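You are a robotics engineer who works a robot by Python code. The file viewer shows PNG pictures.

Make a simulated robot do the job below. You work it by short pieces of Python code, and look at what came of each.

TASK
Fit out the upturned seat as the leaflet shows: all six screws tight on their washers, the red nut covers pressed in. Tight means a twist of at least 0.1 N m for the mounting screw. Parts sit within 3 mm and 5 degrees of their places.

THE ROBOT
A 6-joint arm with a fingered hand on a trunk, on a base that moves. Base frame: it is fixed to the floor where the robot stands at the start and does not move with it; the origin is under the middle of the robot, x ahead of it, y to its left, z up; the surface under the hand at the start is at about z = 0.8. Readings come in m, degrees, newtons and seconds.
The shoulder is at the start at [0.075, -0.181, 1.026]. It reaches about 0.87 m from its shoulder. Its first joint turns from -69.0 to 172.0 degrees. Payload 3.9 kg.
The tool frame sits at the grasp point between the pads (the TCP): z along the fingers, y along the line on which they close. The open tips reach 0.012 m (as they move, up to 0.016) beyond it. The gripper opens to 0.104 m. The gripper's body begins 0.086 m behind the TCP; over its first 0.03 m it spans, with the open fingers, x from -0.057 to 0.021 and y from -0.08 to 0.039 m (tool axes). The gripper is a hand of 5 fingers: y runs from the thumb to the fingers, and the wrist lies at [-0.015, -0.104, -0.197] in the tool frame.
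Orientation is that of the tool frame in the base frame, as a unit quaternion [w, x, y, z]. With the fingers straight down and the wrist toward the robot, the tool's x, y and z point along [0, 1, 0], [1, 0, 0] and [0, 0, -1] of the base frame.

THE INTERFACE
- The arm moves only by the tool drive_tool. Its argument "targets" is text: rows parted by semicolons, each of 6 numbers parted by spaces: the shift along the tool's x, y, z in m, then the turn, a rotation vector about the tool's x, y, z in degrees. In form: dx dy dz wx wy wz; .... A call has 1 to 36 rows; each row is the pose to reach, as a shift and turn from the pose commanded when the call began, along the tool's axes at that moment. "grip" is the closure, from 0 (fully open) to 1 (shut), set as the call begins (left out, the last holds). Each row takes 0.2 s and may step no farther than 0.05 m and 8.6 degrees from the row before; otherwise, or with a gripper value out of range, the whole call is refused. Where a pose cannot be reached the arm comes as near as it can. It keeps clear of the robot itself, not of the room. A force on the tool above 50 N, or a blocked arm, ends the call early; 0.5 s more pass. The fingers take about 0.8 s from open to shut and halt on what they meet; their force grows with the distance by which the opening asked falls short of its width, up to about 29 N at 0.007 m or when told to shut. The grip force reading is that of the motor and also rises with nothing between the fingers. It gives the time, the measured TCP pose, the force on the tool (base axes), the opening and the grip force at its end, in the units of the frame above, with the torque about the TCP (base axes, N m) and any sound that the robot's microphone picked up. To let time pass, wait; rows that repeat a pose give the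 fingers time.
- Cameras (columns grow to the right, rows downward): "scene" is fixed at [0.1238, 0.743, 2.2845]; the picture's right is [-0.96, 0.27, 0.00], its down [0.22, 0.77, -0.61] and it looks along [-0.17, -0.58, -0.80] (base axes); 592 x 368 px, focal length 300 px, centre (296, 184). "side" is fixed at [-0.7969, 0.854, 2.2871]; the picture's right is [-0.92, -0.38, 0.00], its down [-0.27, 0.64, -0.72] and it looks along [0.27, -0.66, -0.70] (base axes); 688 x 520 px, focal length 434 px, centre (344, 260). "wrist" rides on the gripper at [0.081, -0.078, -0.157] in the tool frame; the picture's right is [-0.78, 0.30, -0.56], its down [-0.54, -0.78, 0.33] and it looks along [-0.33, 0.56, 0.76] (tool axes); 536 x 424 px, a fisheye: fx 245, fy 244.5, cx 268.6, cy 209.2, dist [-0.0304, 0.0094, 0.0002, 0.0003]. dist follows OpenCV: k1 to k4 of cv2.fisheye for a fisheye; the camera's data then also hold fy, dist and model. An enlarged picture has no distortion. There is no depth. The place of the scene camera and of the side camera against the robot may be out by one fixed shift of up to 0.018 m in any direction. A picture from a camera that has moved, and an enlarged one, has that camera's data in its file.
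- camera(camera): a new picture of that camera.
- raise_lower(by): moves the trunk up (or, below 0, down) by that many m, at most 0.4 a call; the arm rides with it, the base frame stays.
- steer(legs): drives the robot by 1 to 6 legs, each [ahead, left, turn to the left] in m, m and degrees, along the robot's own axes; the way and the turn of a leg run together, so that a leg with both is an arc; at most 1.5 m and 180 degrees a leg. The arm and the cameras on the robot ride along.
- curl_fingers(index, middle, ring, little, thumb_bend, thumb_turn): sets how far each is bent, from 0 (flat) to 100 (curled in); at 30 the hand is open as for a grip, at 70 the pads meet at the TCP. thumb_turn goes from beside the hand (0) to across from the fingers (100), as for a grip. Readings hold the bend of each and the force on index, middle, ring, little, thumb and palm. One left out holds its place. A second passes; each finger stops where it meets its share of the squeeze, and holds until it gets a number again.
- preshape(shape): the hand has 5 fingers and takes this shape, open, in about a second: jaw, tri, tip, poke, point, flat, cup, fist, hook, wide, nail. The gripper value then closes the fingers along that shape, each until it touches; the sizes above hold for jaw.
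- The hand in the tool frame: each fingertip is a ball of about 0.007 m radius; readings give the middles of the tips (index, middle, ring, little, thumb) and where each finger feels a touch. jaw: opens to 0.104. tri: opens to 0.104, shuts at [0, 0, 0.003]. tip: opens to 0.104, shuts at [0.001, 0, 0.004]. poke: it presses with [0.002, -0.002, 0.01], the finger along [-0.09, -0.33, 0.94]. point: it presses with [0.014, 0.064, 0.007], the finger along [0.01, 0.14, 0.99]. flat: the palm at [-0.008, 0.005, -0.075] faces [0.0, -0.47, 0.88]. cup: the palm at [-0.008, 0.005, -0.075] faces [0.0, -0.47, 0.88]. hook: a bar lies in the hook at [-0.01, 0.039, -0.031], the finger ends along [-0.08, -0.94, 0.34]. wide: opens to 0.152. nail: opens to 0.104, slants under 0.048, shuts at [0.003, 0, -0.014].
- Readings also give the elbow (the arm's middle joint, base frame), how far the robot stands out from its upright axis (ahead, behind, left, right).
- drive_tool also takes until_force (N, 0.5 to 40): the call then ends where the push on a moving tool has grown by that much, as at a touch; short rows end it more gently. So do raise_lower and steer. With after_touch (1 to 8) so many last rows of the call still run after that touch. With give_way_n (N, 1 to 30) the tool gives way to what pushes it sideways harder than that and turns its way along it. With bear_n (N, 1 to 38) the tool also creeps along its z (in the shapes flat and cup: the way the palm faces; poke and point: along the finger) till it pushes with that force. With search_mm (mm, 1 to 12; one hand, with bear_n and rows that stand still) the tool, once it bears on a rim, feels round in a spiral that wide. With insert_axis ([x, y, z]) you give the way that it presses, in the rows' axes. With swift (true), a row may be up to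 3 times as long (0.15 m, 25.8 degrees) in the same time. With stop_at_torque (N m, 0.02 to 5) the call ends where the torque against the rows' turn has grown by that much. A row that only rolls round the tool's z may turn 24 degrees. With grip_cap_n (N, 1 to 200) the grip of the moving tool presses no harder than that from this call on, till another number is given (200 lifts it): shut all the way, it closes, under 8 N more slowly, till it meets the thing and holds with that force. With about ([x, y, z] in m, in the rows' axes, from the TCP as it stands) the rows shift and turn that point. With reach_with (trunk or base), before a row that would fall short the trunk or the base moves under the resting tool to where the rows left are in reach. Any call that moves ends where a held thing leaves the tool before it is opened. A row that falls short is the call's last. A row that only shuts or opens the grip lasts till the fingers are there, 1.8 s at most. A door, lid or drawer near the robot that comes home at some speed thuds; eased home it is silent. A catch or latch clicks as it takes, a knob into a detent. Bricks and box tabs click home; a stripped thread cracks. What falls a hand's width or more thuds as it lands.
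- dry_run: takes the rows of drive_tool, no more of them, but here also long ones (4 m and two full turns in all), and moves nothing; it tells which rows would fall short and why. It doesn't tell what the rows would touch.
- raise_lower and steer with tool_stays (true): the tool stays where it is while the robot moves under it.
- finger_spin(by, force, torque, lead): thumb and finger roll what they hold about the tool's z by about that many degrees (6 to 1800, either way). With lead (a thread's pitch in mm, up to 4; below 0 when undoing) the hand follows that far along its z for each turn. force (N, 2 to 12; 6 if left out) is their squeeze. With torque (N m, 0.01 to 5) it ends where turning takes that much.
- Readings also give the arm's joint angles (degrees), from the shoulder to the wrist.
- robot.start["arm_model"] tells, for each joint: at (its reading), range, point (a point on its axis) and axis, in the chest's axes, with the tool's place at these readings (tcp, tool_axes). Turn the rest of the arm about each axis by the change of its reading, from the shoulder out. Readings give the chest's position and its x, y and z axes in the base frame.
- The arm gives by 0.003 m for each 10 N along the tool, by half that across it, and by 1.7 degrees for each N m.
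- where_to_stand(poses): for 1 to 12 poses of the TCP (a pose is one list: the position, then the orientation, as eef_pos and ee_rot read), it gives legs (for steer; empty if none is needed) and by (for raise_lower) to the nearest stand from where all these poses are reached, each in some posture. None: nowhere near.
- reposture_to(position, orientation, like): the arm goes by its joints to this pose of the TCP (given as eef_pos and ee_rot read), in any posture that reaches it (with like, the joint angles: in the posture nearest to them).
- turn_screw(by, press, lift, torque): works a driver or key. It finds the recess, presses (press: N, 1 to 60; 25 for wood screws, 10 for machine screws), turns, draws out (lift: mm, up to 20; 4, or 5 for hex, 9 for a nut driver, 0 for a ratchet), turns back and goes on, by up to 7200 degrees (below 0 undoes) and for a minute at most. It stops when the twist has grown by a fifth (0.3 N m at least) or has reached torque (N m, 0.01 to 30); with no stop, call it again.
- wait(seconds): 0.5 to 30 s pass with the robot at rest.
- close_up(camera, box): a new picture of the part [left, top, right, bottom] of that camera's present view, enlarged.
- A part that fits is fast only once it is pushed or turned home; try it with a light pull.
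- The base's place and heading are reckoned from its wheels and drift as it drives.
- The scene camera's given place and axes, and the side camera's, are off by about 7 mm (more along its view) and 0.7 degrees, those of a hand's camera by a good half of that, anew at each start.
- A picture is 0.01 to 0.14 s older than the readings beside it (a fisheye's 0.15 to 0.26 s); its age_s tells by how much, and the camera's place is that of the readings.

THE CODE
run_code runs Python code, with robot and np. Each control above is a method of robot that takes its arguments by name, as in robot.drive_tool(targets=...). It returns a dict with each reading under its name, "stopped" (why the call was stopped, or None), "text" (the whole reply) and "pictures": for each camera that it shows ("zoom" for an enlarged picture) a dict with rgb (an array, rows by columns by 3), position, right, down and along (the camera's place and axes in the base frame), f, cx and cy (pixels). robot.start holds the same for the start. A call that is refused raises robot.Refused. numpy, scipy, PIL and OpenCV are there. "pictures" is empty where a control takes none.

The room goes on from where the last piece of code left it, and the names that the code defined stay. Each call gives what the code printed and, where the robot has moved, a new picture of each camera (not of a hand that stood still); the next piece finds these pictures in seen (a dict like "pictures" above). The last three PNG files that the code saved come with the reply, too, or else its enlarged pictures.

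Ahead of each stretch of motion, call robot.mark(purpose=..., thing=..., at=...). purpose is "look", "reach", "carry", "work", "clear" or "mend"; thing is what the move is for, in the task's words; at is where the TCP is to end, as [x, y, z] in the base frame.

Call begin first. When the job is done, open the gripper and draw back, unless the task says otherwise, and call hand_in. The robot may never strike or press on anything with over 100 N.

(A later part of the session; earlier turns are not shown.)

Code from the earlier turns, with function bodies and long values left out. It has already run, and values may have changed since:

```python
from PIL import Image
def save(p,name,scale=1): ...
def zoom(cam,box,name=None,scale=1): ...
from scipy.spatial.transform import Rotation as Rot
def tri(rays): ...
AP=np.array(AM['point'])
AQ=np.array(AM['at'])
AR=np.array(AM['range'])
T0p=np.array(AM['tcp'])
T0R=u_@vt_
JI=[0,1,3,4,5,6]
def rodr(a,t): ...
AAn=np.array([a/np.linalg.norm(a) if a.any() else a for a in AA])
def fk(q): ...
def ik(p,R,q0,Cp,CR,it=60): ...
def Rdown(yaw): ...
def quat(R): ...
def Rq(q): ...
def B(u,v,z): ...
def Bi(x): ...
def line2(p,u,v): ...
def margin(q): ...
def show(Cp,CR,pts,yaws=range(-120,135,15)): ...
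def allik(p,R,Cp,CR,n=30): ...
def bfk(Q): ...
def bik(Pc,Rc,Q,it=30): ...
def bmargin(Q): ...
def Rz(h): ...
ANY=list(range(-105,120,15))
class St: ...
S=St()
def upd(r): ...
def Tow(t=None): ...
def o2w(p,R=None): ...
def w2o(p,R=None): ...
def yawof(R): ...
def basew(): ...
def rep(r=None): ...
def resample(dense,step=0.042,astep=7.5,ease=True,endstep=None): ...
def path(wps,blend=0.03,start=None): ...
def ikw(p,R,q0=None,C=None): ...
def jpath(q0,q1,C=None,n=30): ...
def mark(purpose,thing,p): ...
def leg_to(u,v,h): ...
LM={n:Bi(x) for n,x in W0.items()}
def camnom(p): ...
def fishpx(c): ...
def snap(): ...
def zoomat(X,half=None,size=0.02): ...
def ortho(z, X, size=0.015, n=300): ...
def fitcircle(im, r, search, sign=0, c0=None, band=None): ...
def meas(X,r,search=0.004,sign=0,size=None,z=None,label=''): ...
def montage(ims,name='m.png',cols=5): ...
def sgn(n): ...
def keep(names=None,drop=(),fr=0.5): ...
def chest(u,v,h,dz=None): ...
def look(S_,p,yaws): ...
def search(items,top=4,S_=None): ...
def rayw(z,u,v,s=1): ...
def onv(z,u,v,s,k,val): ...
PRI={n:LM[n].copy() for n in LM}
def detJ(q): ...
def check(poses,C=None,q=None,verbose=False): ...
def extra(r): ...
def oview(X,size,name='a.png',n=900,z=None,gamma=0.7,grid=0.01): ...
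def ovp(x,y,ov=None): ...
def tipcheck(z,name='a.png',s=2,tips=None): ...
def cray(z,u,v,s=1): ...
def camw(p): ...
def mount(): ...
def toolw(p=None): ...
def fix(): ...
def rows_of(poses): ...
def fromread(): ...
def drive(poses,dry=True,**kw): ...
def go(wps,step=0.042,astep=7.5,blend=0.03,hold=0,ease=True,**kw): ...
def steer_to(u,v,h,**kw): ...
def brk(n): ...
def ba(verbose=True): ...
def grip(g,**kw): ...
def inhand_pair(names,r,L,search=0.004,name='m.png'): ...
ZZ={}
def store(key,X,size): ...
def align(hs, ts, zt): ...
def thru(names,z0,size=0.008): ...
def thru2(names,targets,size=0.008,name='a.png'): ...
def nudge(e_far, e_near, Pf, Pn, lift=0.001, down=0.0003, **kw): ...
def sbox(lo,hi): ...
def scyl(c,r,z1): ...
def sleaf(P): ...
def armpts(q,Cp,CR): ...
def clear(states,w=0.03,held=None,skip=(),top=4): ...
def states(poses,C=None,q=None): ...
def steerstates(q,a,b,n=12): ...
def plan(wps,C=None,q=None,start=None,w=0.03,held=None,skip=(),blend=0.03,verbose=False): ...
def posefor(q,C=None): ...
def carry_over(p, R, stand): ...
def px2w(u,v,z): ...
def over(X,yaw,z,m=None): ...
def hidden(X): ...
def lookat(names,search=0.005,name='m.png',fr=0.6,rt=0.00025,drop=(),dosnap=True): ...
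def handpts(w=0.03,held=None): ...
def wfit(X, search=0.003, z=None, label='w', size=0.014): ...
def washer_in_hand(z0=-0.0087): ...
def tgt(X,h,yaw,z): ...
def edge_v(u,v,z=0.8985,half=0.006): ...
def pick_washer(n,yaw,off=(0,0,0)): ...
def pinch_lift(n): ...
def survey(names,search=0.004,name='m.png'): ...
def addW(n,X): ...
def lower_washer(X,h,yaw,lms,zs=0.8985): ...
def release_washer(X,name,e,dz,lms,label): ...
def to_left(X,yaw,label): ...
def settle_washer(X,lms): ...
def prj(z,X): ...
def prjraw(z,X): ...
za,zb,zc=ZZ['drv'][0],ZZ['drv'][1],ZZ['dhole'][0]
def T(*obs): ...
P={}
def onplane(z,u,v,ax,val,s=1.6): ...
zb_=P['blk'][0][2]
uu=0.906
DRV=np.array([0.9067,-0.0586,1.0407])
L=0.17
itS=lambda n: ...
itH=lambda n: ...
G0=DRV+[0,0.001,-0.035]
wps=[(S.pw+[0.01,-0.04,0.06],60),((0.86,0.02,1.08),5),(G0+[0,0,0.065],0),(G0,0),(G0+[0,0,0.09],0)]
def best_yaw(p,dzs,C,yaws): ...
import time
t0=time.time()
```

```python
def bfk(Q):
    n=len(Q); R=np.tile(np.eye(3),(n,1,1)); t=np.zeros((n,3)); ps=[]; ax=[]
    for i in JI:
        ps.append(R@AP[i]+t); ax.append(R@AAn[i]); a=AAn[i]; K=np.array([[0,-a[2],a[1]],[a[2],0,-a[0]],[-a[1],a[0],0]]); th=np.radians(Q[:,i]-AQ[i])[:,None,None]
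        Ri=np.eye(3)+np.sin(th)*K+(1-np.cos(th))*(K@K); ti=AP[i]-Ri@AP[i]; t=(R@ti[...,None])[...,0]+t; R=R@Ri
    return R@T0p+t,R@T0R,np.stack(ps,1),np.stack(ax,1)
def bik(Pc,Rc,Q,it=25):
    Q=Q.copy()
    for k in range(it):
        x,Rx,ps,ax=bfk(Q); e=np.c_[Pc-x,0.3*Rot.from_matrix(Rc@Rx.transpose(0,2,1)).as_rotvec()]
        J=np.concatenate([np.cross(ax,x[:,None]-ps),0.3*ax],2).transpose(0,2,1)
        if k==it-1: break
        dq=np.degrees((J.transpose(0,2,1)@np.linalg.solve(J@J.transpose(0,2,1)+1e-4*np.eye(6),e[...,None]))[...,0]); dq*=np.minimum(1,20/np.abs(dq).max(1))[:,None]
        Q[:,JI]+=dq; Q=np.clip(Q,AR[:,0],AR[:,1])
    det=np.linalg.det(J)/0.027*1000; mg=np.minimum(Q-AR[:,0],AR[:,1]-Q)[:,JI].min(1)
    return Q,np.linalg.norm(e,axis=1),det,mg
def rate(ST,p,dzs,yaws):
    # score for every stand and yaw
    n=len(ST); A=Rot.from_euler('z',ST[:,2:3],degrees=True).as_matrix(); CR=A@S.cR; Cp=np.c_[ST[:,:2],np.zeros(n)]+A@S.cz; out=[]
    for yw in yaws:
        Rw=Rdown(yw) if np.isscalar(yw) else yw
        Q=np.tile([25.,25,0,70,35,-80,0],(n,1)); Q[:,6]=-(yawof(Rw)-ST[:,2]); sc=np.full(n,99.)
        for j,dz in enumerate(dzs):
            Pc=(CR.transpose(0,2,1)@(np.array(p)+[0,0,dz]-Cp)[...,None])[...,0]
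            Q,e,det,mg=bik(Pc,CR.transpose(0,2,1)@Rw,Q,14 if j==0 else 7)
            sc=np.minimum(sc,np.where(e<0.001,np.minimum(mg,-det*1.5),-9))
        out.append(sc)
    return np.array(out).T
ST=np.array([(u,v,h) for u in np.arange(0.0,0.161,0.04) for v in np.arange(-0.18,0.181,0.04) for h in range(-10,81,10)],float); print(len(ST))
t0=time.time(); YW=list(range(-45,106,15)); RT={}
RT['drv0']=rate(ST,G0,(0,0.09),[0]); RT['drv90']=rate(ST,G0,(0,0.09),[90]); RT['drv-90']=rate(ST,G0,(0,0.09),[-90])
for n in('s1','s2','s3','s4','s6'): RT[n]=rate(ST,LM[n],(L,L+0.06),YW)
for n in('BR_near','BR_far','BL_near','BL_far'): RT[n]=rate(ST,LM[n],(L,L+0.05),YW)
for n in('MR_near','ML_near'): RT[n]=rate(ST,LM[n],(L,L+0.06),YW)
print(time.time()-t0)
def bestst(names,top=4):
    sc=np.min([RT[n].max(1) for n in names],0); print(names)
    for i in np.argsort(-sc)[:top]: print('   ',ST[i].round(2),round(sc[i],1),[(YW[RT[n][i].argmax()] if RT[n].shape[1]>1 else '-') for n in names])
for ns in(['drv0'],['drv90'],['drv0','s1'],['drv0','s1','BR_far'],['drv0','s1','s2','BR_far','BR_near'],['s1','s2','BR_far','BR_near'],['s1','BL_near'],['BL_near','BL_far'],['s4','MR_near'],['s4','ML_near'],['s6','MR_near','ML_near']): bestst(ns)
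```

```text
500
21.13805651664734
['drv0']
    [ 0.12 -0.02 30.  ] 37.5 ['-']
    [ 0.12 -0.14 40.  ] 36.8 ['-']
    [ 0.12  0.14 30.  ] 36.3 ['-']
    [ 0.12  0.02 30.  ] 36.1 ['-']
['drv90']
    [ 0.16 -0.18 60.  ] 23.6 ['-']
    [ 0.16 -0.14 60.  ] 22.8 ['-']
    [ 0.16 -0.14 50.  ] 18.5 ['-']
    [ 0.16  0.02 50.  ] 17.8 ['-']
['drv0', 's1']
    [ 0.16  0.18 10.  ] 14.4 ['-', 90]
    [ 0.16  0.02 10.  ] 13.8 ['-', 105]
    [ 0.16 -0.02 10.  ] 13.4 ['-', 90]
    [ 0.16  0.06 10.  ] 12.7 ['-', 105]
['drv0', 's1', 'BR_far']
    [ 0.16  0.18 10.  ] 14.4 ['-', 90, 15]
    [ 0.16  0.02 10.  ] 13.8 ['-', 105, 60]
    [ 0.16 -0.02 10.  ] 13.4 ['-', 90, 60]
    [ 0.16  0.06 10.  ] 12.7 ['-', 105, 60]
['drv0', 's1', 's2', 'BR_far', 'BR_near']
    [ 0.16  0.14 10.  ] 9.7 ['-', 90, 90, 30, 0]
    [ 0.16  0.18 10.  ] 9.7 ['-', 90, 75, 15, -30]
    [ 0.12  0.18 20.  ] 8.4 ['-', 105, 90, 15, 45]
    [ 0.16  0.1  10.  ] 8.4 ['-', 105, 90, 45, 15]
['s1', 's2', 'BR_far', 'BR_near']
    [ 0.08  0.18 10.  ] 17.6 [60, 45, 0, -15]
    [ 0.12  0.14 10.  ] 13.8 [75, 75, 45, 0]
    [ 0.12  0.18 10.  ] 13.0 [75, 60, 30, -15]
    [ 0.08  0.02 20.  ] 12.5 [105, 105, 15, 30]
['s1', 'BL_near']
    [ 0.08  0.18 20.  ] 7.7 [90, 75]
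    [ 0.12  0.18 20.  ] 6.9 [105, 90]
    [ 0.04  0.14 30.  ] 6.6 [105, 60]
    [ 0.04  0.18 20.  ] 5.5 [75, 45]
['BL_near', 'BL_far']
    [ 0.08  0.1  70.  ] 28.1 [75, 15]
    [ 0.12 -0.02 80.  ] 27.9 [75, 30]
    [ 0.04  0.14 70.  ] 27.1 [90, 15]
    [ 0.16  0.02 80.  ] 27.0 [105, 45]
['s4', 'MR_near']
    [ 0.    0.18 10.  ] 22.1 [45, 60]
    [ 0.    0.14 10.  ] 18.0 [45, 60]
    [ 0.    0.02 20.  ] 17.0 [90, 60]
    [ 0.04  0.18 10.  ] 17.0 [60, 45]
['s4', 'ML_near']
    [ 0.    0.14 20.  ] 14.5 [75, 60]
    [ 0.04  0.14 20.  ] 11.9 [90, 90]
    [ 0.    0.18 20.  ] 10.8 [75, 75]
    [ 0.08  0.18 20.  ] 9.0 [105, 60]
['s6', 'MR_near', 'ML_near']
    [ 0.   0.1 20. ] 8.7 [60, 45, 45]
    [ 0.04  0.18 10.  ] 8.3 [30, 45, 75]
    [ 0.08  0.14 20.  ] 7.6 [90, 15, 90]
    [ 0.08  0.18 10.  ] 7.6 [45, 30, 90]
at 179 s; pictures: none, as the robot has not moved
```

```python
ST2=np.array([(u,v,h) for u in(0.04,0.08,0.12) for v in(0.10,0.14,0.17) for h in range(-25,86,5)],float)
RT2={}
RT2['drv0']=rate(ST2,G0,(0,0.09),[0])
for n in('s1','s2','s3','s4','s6'): RT2[n]=rate(ST2,LM[n],(L,L+0.06),YW)
for n in('BR_near','BR_far','BL_near','BL_far'): RT2[n]=rate(ST2,LM[n],(L,L+0.05),YW)
for n in('MR_near','ML_near'): RT2[n]=rate(ST2,LM[n],(L,L+0.06),YW)
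for n,v in RT2.items():
    print(n)
    for uv in((0.04,0.17),(0.08,0.17),(0.12,0.17),(0.12,0.10)):
        idx=np.where((ST2[:,0]==uv[0])&(ST2[:,1]==uv[1]))[0]; sc=v[idx].max(1); o=np.argsort(-sc)[:4]
        print('   ',uv,'  '.join('h%d:%.0f@%s'%(ST2[idx[k],2],sc[k],YW[v[idx[k]].argmax()] if v.shape[1]>1 else 0) for k in o))
```

```text
drv0
    (0.04, 0.17) h55:6@0  h50:0@0  h-15:-9@0  h-25:-9@0
    (0.08, 0.17) h40:23@0  h45:19@0  h35:18@0  h-25:-9@0
    (0.12, 0.17) h30:35@0  h25:33@0  h35:33@0  h20:23@0
    (0.12, 0.1) h25:38@0  h30:36@0  h35:34@0  h40:32@0
s1
    (0.04, 0.17) h0:33@0  h-15:32@-15  h-20:32@15  h-10:31@-15
    (0.08, 0.17) h0:30@30  h-5:30@0  h-20:29@-15  h-25:28@0
    (0.12, 0.17) h-5:29@15  h0:28@45  h-10:27@0  h-25:26@-15
    (0.12, 0.1) h-5:27@15  h0:25@45  h-10:21@15  h-20:21@-30
s2
    (0.04, 0.17) h-15:37@-15  h0:36@0  h-10:35@-15  h-5:34@-15
    (0.08, 0.17) h-5:33@0  h-20:33@-15  h-25:32@0  h-15:31@-15
    (0.12, 0.17) h-5:30@15  h-10:30@0  h-25:29@-15  h-20:28@-30
    (0.12, 0.1) h-5:28@15  h0:27@45  h-10:25@0  h-25:24@-15
s3
    (0.04, 0.17) h-10:39@-30  h-15:39@-30  h-5:38@-15  h0:37@-30
    (0.08, 0.17) h-20:38@-15  h-5:36@-15  h-15:36@-30  h-10:35@-15
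    (0.12, 0.17) h-25:34@-15  h-10:33@-15  h-20:32@-30  h-5:32@15
    (0.12, 0.1) h-5:29@15  h-10:28@0  h-25:27@-15  h0:26@45
s4
    (0.04, 0.17) h0:30@30  h-5:30@0  h-20:29@-15  h-25:28@0
    (0.08, 0.17) h-5:29@15  h0:28@45  h-10:27@0  h-25:26@-15
    (0.12, 0.17) h-10:29@15  h-5:26@45  h0:24@60  h-15:24@0
    (0.12, 0.1) h-5:25@45  h-10:25@15  h0:21@60  h-15:17@15
s6
    (0.04, 0.17) h-20:38@-15  h-5:36@-15  h-15:36@-30  h-10:35@-15
    (0.08, 0.17) h-25:34@-15  h-10:33@-15  h-20:32@-30  h-5:32@15
    (0.12, 0.17) h-10:31@-30  h-15:30@-15  h-25:30@-30  h-20:29@-15
    (0.12, 0.1) h-10:30@15  h-15:25@0  h-5:24@45  h-25:24@-45
BR_near
    (0.04, 0.17) h30:26@45  h5:23@30  h35:23@60  h10:23@15
    (0.08, 0.17) h30:25@60  h25:20@45  h35:20@90  h5:18@15
    (0.12, 0.17) h25:22@45  h30:20@75  h35:16@105  h20:14@45
    (0.12, 0.1) h40:22@105  h35:21@90  h30:20@60  h15:13@0
BR_far
    (0.04, 0.17) h30:37@-15  h35:36@0  h40:34@0  h45:30@0
    (0.08, 0.17) h20:37@15  h25:34@15  h15:32@15  h30:31@15
    (0.12, 0.17) h15:31@15  h35:30@30  h10:29@30  h20:28@15
    (0.12, 0.1) h20:30@15  h15:30@45  h40:29@45  h25:27@15
BL_near
    (0.04, 0.17) h65:29@75  h40:28@60  h45:27@30  h35:25@75
    (0.08, 0.17) h65:28@90  h60:22@75  h40:22@60  h35:22@75
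    (0.12, 0.17) h65:24@105  h60:21@75  h40:18@45  h45:18@30
    (0.12, 0.1) h70:27@90  h50:22@45  h45:21@60  h40:21@90
BL_far
    (0.04, 0.17) h70:32@0  h75:31@0  h65:30@15  h80:26@-15
    (0.08, 0.17) h55:39@30  h60:36@45  h65:35@45  h70:32@30
    (0.12, 0.17) h50:34@30  h45:34@45  h55:31@45  h65:31@60
    (0.12, 0.1) h55:37@30  h60:37@45  h65:34@45  h70:33@60
MR_near
    (0.04, 0.17) h40:24@75  h45:22@90  h35:18@60  h15:17@30
    (0.08, 0.17) h40:22@90  h45:20@105  h35:20@60  h20:13@0
    (0.12, 0.17) h35:21@75  h40:19@105  h30:11@60  h20:9@0
    (0.12, 0.1) h45:18@105  h40:17@75  h50:10@105  h25:10@15
ML_near
    (0.04, 0.17) h55:25@90  h60:21@105  h50:20@60  h30:19@30
    (0.08, 0.17) h55:21@105  h50:21@75  h30:15@30  h35:14@0
    (0.12, 0.17) h50:20@90  h55:19@105  h45:11@75  h35:11@15
    (0.12, 0.1) h60:23@105  h55:17@75  h35:13@45  h40:13@30
at 179 s; pictures: none, as the robot has not moved
```

```python
stD=(0.12,0.17,29)
pc,Rc_=carry_over((0.86,0.0,1.085),0,stD); print(pc,yawof(Rc_))
wps=[(S.pw+[0.01,-0.03,0.06],64),(pc,Rc_)]; print(plan(wps,w=0.02,blend=0.05)); q1=S.planq.copy(); print(clear(steerstates(q1,basew(),stD),0.05))
print(plan([(G0+[0,0,0.062],0),(G0,0),(G0+[0,0,0.1],0)],C=chest(*stD),q=q1,start=(np.array([0.86,0,1.085]),Rdown(0)),w=0.033,skip=('driver',),blend=0.005))
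```

```text
[0.8801 0.2049 1.085 ] 15.383662235021305
n 10 margin 29 err 0.0002 elbow_z 1.07 maxdq 7 det -37..-28 q [ 39.  34.   0.  81.  17. -86.  20.]
    tubeL 0.045(tip@0), seat 0.056(tip@0), shelf1 0.092(hand7@0), wall 0.102(hand3@9)
driver 0.059(tip@11), wall 0.076(hand3@2), leaf 0.104(hand3@11), ydrv 0.114(tip@11)
n 8 margin 32 err 0.0001 elbow_z 1.15 maxdq 9 det -29..-24 q [ 53.  36.   0.  59.  17. -79.   8.]
    leaf 0.028(hand6@3), ydrv 0.031(tip@3), wall 0.059(hand3@2), tubeR 0.114(tip@3)
at 179 s; pictures: none, as the robot has not moved
```

```python
mark('reach','electric driver',G0)
go(wps,blend=0.05); steer_to(*stD)
r=upd(robot.preshape(shape='tri')); rep(); print(r['fingertips'])
go([(G0+[0,0,0.062],0)],hold=2,grip=0.36); print(S.r['fingertips'])
lookat(['WRf','WRn','MR_far','MR_near','m2f'],search=0.008)
```

```text
t 181.3 stopped: None | tcp [0.8801 0.2045 1.0852] yaw 15.3 z [ 0.003 -0.004 -1.   ] F [0.2, 0.6, 0.5] T [-0.02, 0.01, -0.01] w 0.0223 gf 0.1 ff [0.0, 0.1, 0.1, 0.0, 0.0, 0.0] q [ 39.  34.   0.  82.  16. -87.  20.] 
t 183.1 stopped: None | tcp [ 0.859  -0.0013  1.0853] yaw -0.1 z [ 0.001 -0.003 -1.   ] F [0.4, -0.1, -0.5] T [-0.01, -0.02, -0.02] w 0.0223 gf 0.0 ff [0.0, 0.0, 0.1, 0.1, 0.0, 0.1] q [ 39.  34.   0.  82.  16. -87.  20.] 
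base [ 0.1197  0.1687 29.3837]
t 184.0 stopped: None | tcp [ 0.859  -0.0009  1.0851] yaw -0.1 z [ 0.001 -0.003 -1.   ] F [-0.3, 0.2, -0.4] T [0.0, -0.02, -0.02] w 0.0963 gf 0.0 ff [0.0, 0.1, 0.0, 0.0, 0.1, 0.0] q [ 39.  34.   0.  82.  16. -87.  20.] 
[[0.0083, 0.0587, 0.0029], [-0.0093, 0.0542, 0.004], [-0.0246, -0.007, -0.055], [-0.0363, -0.0078, -0.061], [0.0002, -0.0575, 0.002]]
t 185.4 stopped: None | tcp [ 0.9083 -0.0565  1.0684] yaw -0.1 z [-0.001 -0.002 -1.   ] F [0.3, 0.0, 0.4] T [0.0, -0.04, 0.05] w 0.0665 gf 0.0 ff [0.0, 0.1, 0.0, 0.0, 0.0, 0.0] q [ 47.  37.   0.  62.  19. -76.  11.] 
   > mean force: [0.37, -0.2, 0.06]
[[0.0085, 0.0403, 0.0034], [-0.0091, 0.0403, 0.0041], [-0.0246, -0.007, -0.055], [-0.0362, -0.0083, -0.0622], [-0.0002, -0.0407, 0.0031]]
WRf [ 0.8 -0.8] r8.85 f1.00 | WRn [ 1.8 -1. ] r8.98 f0.82 | MR_far [ 0.  -1.5] r3.52 f0.97 | m2f [0.8 0.2] r3.62 f0.85 | 
used ['WRf', 'WRn', 'MR_far', 'm2f'] | cmd [ 0.9067 -0.0576  1.0677]
dc [0.06 6.81 1.63 5.81 5.22 0.29] sd [0.49 0.46 1.17 1.56 1.29 1.87] rms mm 0.08 tips [1.3 0.2 1.3] T [-2.3 -1.2  0.   0.  -0.  11.1]
 view 71 dv [-0.01  0.01  1.58  1.41 -0.08 -0.05] rms 0.01 4
tool [ 0.909  -0.0586  1.0672] yaw -0.05 z [-0.0009 -0.0007 -1.    ] vs reading mm [ 1.5 -2.1 -1.3]
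at 185 s; pictures: scene, wrist, side, m.png
```

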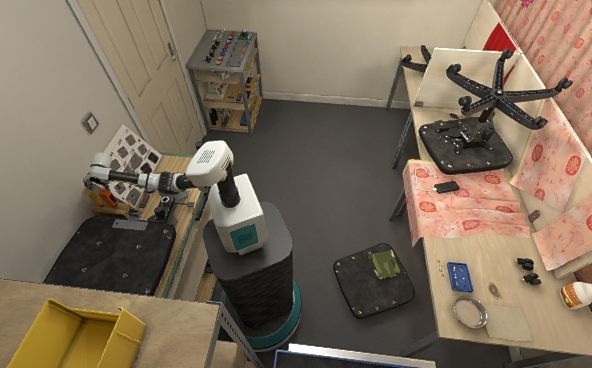

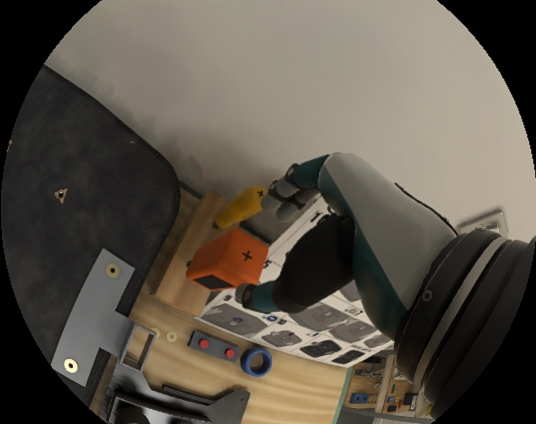

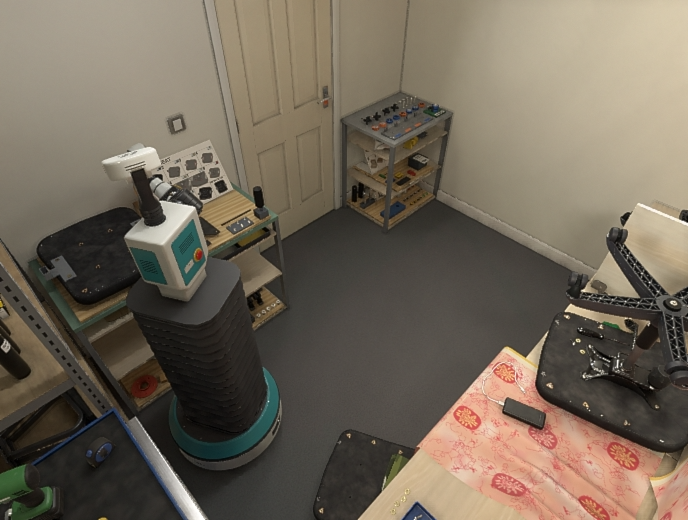

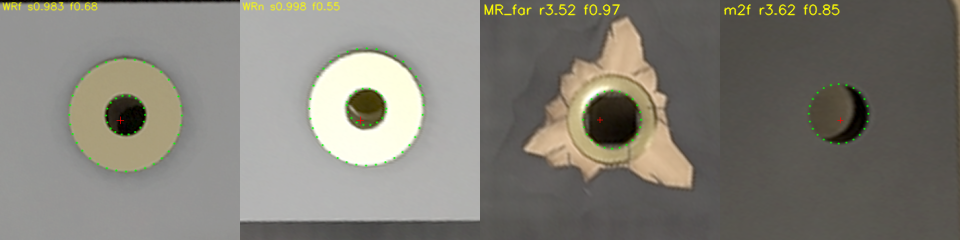

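```python
zd=store('drv',DRV,0.035); oview(DRV,0.03,'a.png',600,z=zd)
store('cov',np.array([0.8185,-0.158,0.834]),0.045); store('ring',np.array([0.815,-0.245,0.838]),0.035); zw=store('w56',np.array([0.807,-0.068,0.8161]),0.035)
oview(np.array([0.81,-0.09,0.8161]),0.06,'b.png',700)
store('dhole',np.array([0.905,-0.058,0.89]),0.04); save(ZZ['dhole'][-1],'c.png')
print([ (k,camw(v[-1])[0].round(3)) for k,v in ZZ.items()])
```

```text
[('drv', array([0.827, 0.018, 1.221])), ('dhole', array([0.827, 0.018, 1.221])), ('cov', array([0.827, 0.018, 1.221])), ('ring', array([0.827, 0.018, 1.221])), ('mech', array([ 0.589, -0.308,  1.149])), ('sock', array([ 0.589, -0.308,  1.149])), ('knob', array([ 0.589, -0.308,  1.149])), ('w56', array([0.827, 0.018, 1.221]))]
at 185 s; pictures: a.png, b.png, c.png
```

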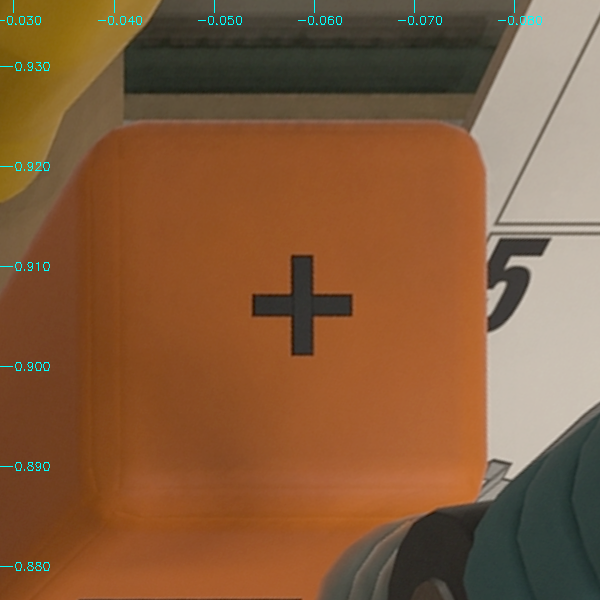

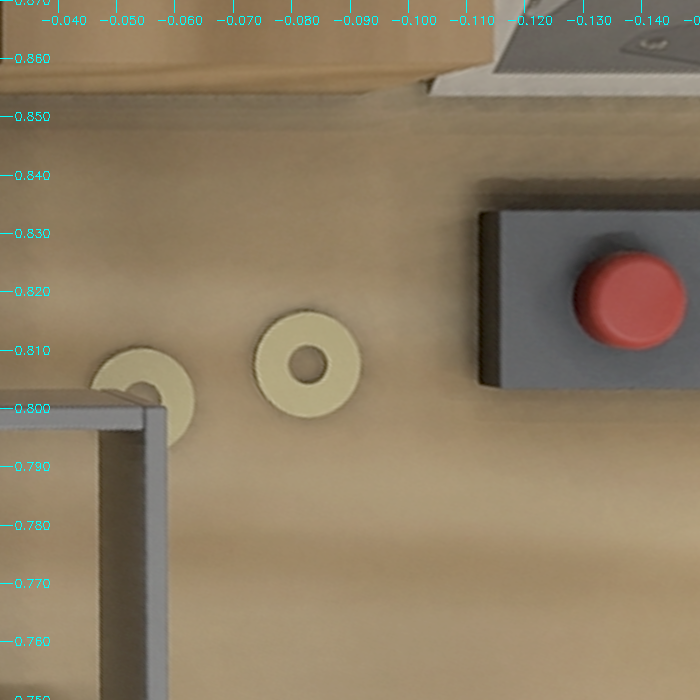

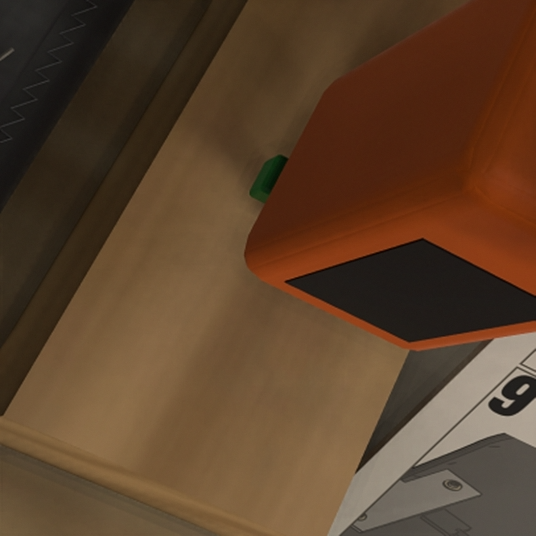

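```python
LM['w5']=np.array([0.8075,-0.0828,0.8161]); LM['w6']=np.array([0.8016,-0.0546,0.8161]); PRI['w5']=LM['w5'].copy(); PRI['w6']=LM['w6'].copy()
DRV=np.array([0.9062,-0.0587,1.0407]); G0=DRV+[0,0.0002,-0.031]
go([(G0+[0,0,0.04],0),(G0,0)],step=0.02,hold=2,blend=0.01)
lookat(['WRf','WRn','MR_far','m2f','w5'])
zd=store('drv',DRV,0.04); oview(DRV,0.035,'a.png',600,z=zd)
```

```text
t 187.6 stopped: None | tcp [ 0.9026 -0.0569  1.0105] yaw -0.1 z [ 0.001 -0.003 -1.   ] F [0.1, -0.5, -0.6] T [0.02, 0.03, 0.02] w 0.0665 gf 0.0 ff [0.0, 0.0, 0.0, 0.0, 0.0, 0.0] q [ 42.  36.   0.  60.  19. -69.  12.] 
   > mean force: [0.02, 0.23, -0.01]
WRf [-2.1  2.3] r8.94 f1.00 | MR_far [-2.  3.] r3.57 f0.94 | m2f [-2.6  1.4] r3.65 f0.67 | w5 [-2.5  1.8] r9.02 f1.00 | 
used ['WRf', 'MR_far', 'm2f', 'w5'] | cmd [ 0.9062 -0.0585  1.0097]
dc [0.05 6.8  1.65 5.77 5.27 0.3 ] sd [0.49 0.46 1.17 1.55 1.29 1.87] rms mm 0.08 tips [1.3 0.2 1.3] T [-1.  -2.3  0.   0.  -0.  11. ]
 view 72 dv [ 0.7  -0.78 -1.14 -0.98 -1.32 -0.2 ] rms 0.01 4
tool [ 0.9065 -0.0591  1.0097] yaw -0.11 z [ 0.003  -0.0022 -1.    ] vs reading mm [ 2.6 -1.  -0.7]
at 188 s; pictures: scene, wrist, side, m.png, a.png
```

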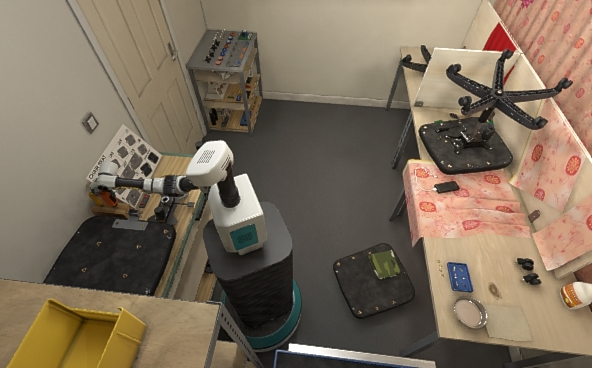

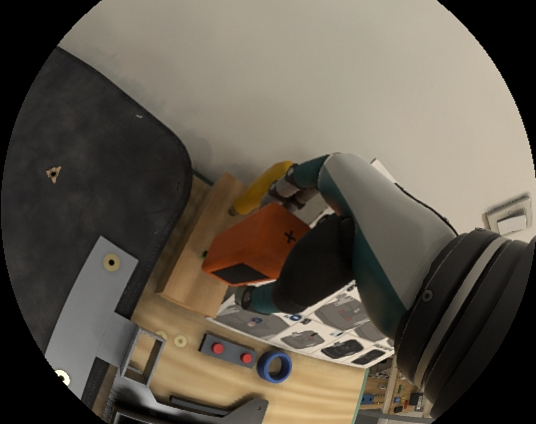

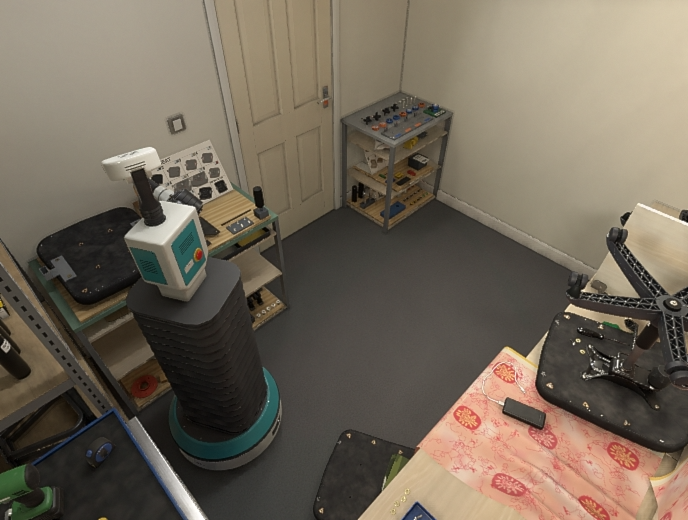

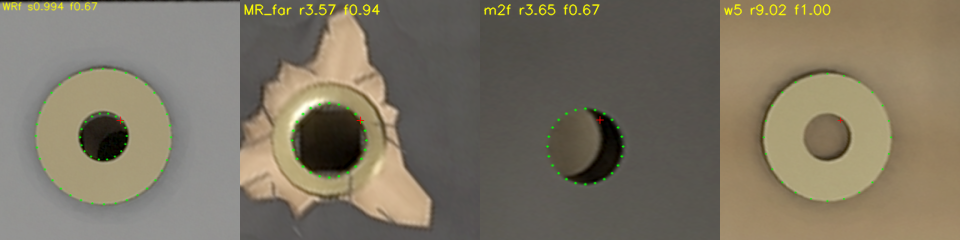

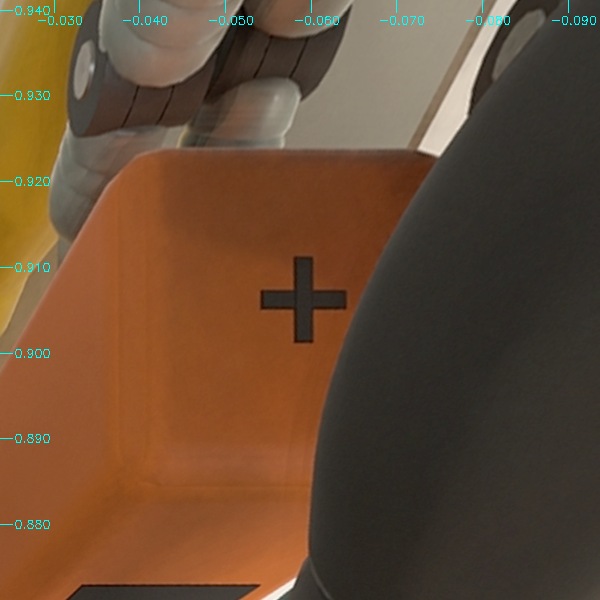

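```python
grip(1.0,grip_cap_n=200); print(S.r['fingertips'])
S.Gpick=(S.pw.copy(),S.Rw.copy())
mark('carry','electric driver',S.pw+[0,0,0.09])
p0=S.pw.copy(); R0=S.Rw
drive([(p0+[0,0,z],R0) for z in(0.003,0.012,0.028,0.048,0.068,0.085,0.095,0.095,0.095)])
lookat(['WRf','WRn','MR_far','m2f','w5'])
zoom('scene',[85,165,135,215],'a.png'); zoom('side',[125,170,175,220],'b.png')
zt=zoomat(S.pw+S.Rw@[0,0,0.14],size=0.05); save(zt,'c.png',1.5)
```

```text
t 189.5 stopped: None | tcp [ 0.9038 -0.058   1.01  ] yaw -0.1 z [ 0.001 -0.003 -1.   ] F [0.9, 1.2, -0.7] T [-0.05, -0.02, 0.0] w 0.0317 gf 29.4 ff [15.2, 13.9, 0.0, 0.1, 28.9, 0.1] q [ 42.  36.   0.  60.  19. -69.  12.] 
   > mean force: [0.07, -0.17, 0.2]
   > touch: [[0.0103, 0.0208, 0.004], [-0.0087, 0.0196, 0.0044], -, -, [0.0001, -0.0227, 0.0033]]
[[0.0106, 0.0239, 0.0031], [-0.0092, 0.0247, 0.0041], [-0.025, -0.0067, -0.0618], [-0.0368, -0.0063, -0.0673], [-0.0002, -0.0262, 0.0022]]
t 191.5 stopped: None | tcp [ 0.9044 -0.0583  1.1046] yaw -0.1 z [ 0.001 -0.003 -1.   ] F [-0.1, 0.5, -4.1] T [0.01, 0.01, -0.01] w 0.0313 gf 29.1 ff [14.7, 13.9, 0.0, 0.0, 28.7, 0.1] q [ 49.  38.   0.  65.  19. -81.  11.] 
   > mean force: [0.0, -0.07, -3.37]
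   > touch: [[0.009, 0.0195, 0.004], [-0.0099, 0.02, 0.0043], -, -, [-0.0002, -0.0224, 0.0028]]
WRf [-0.3 -1.1] r8.92 f0.97 | WRn [-0.8 -1.6] r8.85 f0.75 | MR_far [-0.8 -1. ] r3.55 f0.97 | m2f [ 0.5 -1.8] r3.64 f0.97 | w5 [-0.1 -1.4] r8.98 f1.00 | 
used ['WRf', 'WRn', 'MR_far', 'm2f', 'w5'] | cmd [ 0.9065 -0.0591  1.1047]
dc [0.06 6.77 1.63 5.67 5.21 0.35] sd [0.49 0.46 1.17 1.55 1.29 1.86] rms mm 0.08 tips [1.3 0.2 1.3] T [-1.  -1.3  0.   0.  -0.  10.1]
 view 73 dv [-0.18  0.85 -0.26  0.42 -1.35 -2.45] rms 0.08 5
tool [ 0.9059 -0.0597  1.1039] yaw -0.11 z [ 0.0008 -0.0018 -1.    ] vs reading mm [ 1.6 -1.4 -0.7]
at 192 s; pictures: scene, wrist, side, a.png, b.png, c.png
```

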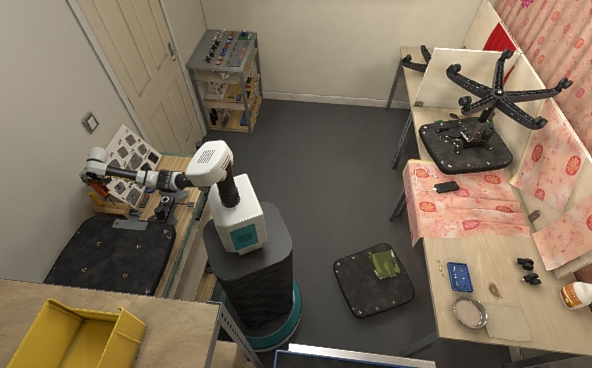

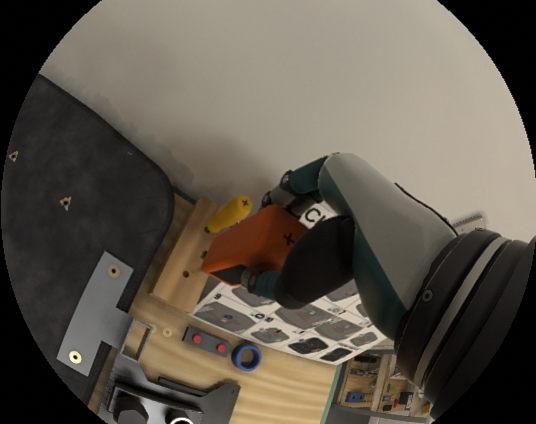

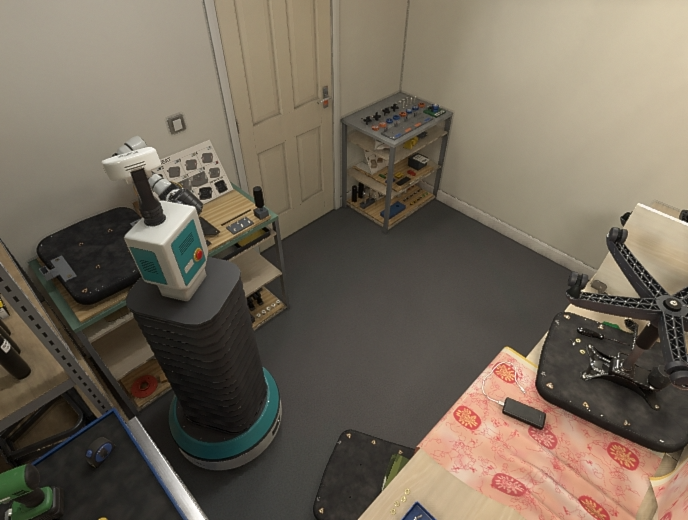

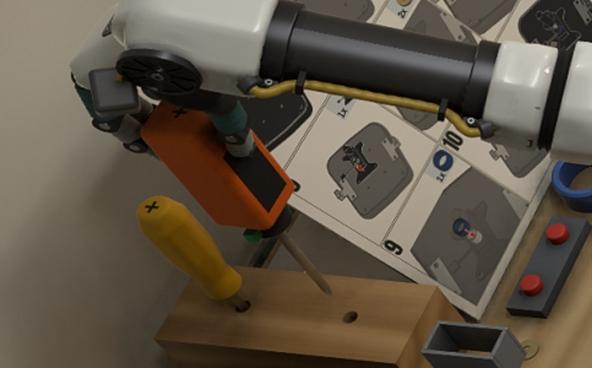

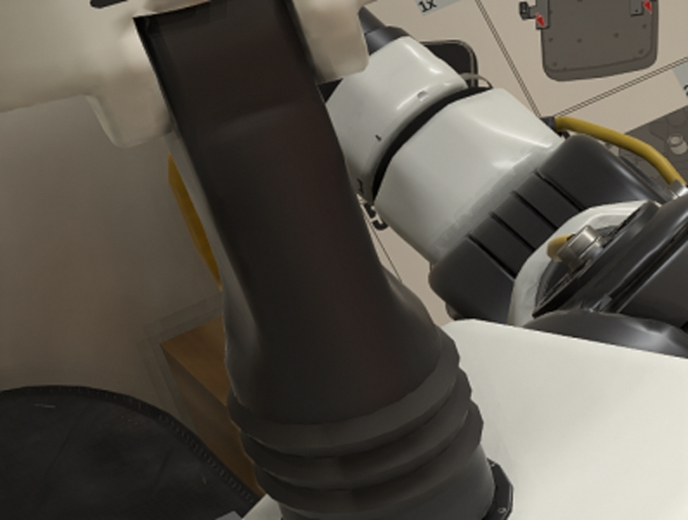

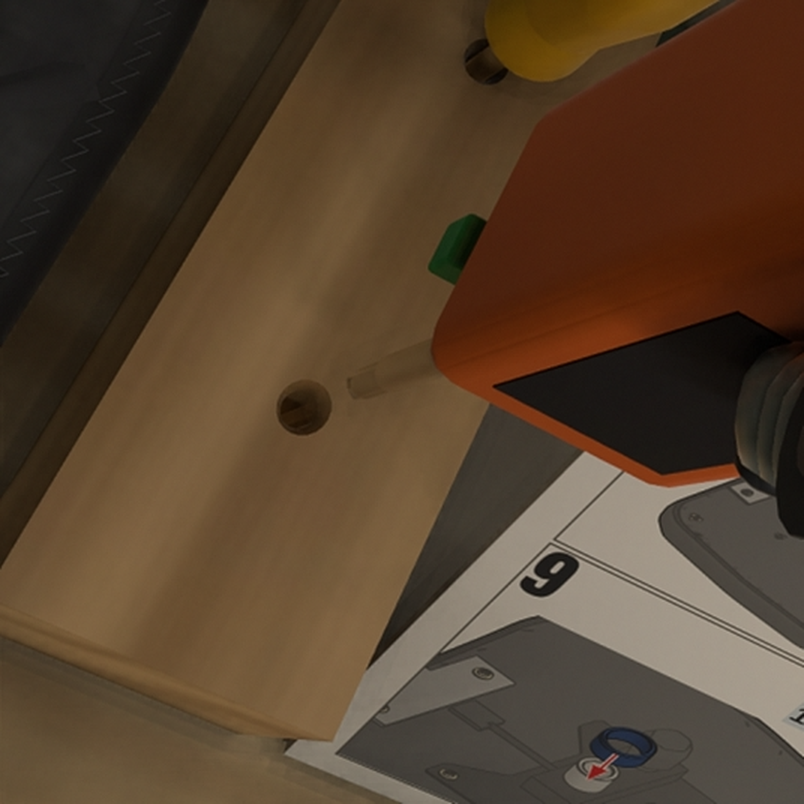

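```python
def tool_ray(z,u,v,s=1):
    o,d=rayw(z,u,v,s); return S.Rw.T@(o-S.pw),S.Rw.T@d
o,d=tool_ray(zt,351,388,1.5)
for Lz in(0.17,0.18,0.185,0.19,0.195,0.2): print(Lz,(o+d*(Lz-o[2])/d[2]).round(4))
zs=zoom('scene',[98,188,122,208],'a.png',1.5)
z5=zoomat(S.pw+S.Rw@[0,0,0.19],half=30); v=np.clip(255*(z5['rgb']/255.)**0.5,0,255).astype('uint8'); Image.fromarray(v).resize((1072,1072),Image.BICUBIC).save('b.png')
o,d=rayw(zt,304,407,1.5)
print('hole',[(o+d*(zz-o[2])/d[2]).round(4) for zz in(0.884,0.886,0.888)], tri([(o,d),rayw(zb,308,708,1.6)]))
```

```text
0.17 [ 0.0066 -0.0043  0.17  ]
0.18 [ 0.0045 -0.0018  0.18  ]
0.185 [ 0.0034 -0.0006  0.185 ]
0.19 [0.0023 0.0006 0.19  ]
0.195 [0.0012 0.0018 0.195 ]
0.2 [0.0001 0.003  0.2   ]
hole [array([ 0.9065, -0.0575,  0.884 ]), array([ 0.9061, -0.0571,  0.886 ]), array([ 0.9057, -0.0567,  0.888 ])] (array([ 0.9063, -0.0572,  0.8851]), [0.0, 0.0])
at 192 s; pictures: a.png, b.png
```

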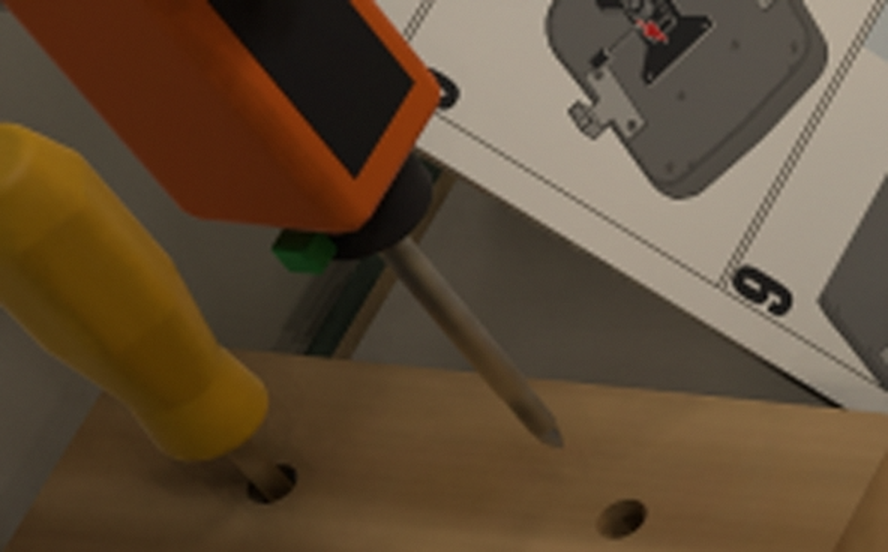

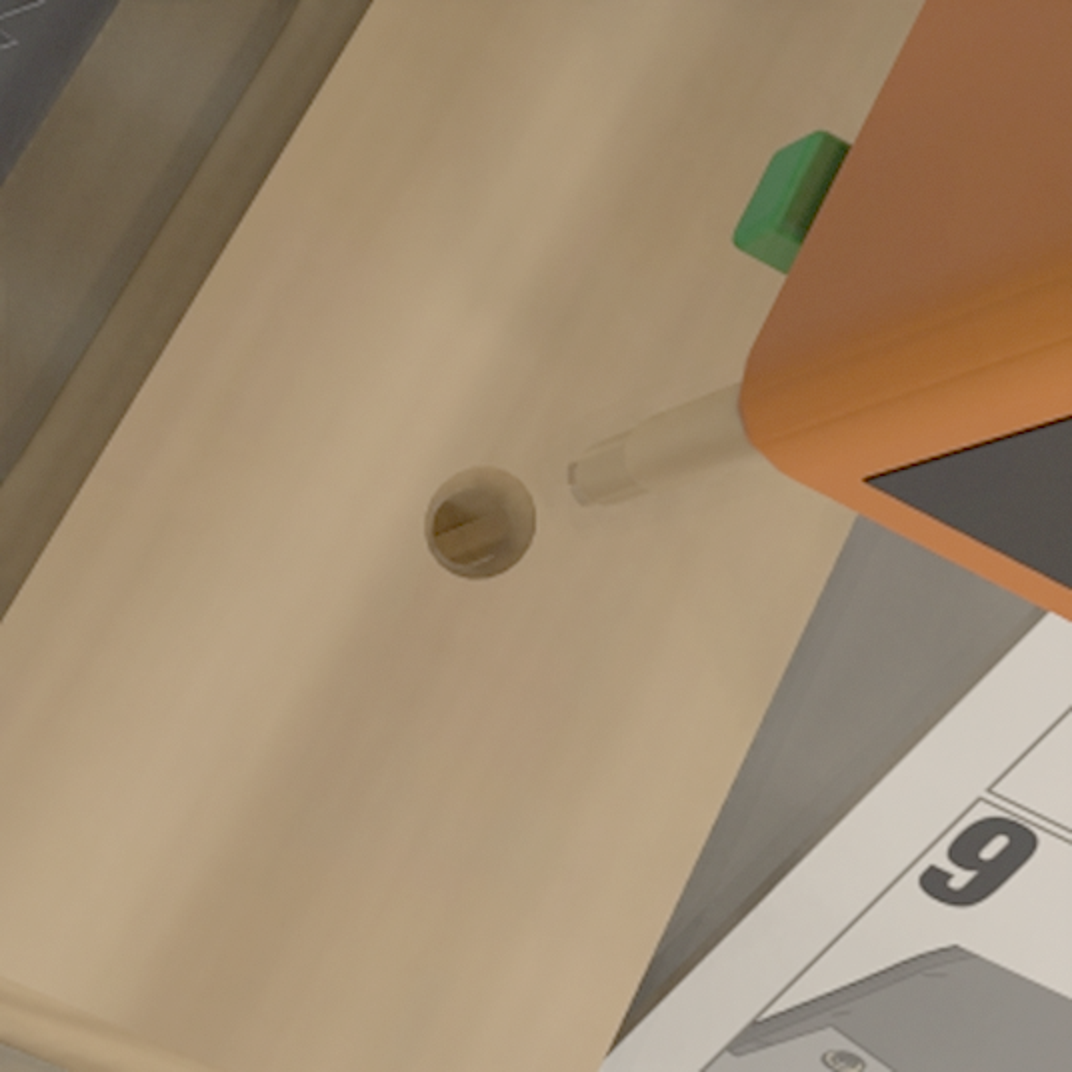

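```python
DH=np.array([0.9063,-0.0572,0.8851])
def fixed_ray(z,u,v,s=1):
    c=np.array(z['right'])*((u+.5)/s-.5-z['cx'])/z['f']+np.array(z['down'])*((v+.5)/s-.5-z['cy'])/z['f']+np.array(z['along']); c/=np.linalg.norm(c)
    A=Rz(22.0); return A@np.array(z['position']),A@c
o1,d1=fixed_ray(zs,621,518,1.5); o2,d2=fixed_ray(zs,560,448,1.5)
t=(DH-o1)@d1; off=DH-(o1+t*d1); print('scene offset',off)
Xt,e=tri([(o2+off,d2),rayw(z5,577,483,2)]); print(Xt,e,S.Rw.T@(Xt-S.pw))
# chuck end on the axis
o3,d3=fixed_ray(zs,393,243,1.5); print(tri([(o3+off,d3),(S.pw,S.Rw[:,2])]))
zp=zoomat(S.pw+S.Rw@[0,-0.01,0.02],size=0.06); save(zp,'a.png',1.6)
```

```text
scene offset [-0.0067 -0.0059 -0.0018]
[ 0.9069 -0.0578  0.9135] [0.1, 0.1] [0.0022 0.0008 0.1904]
(array([ 0.9062, -0.0597,  0.9924]), [0.2, 0.2])
at 192 s; pictures: a.png
```

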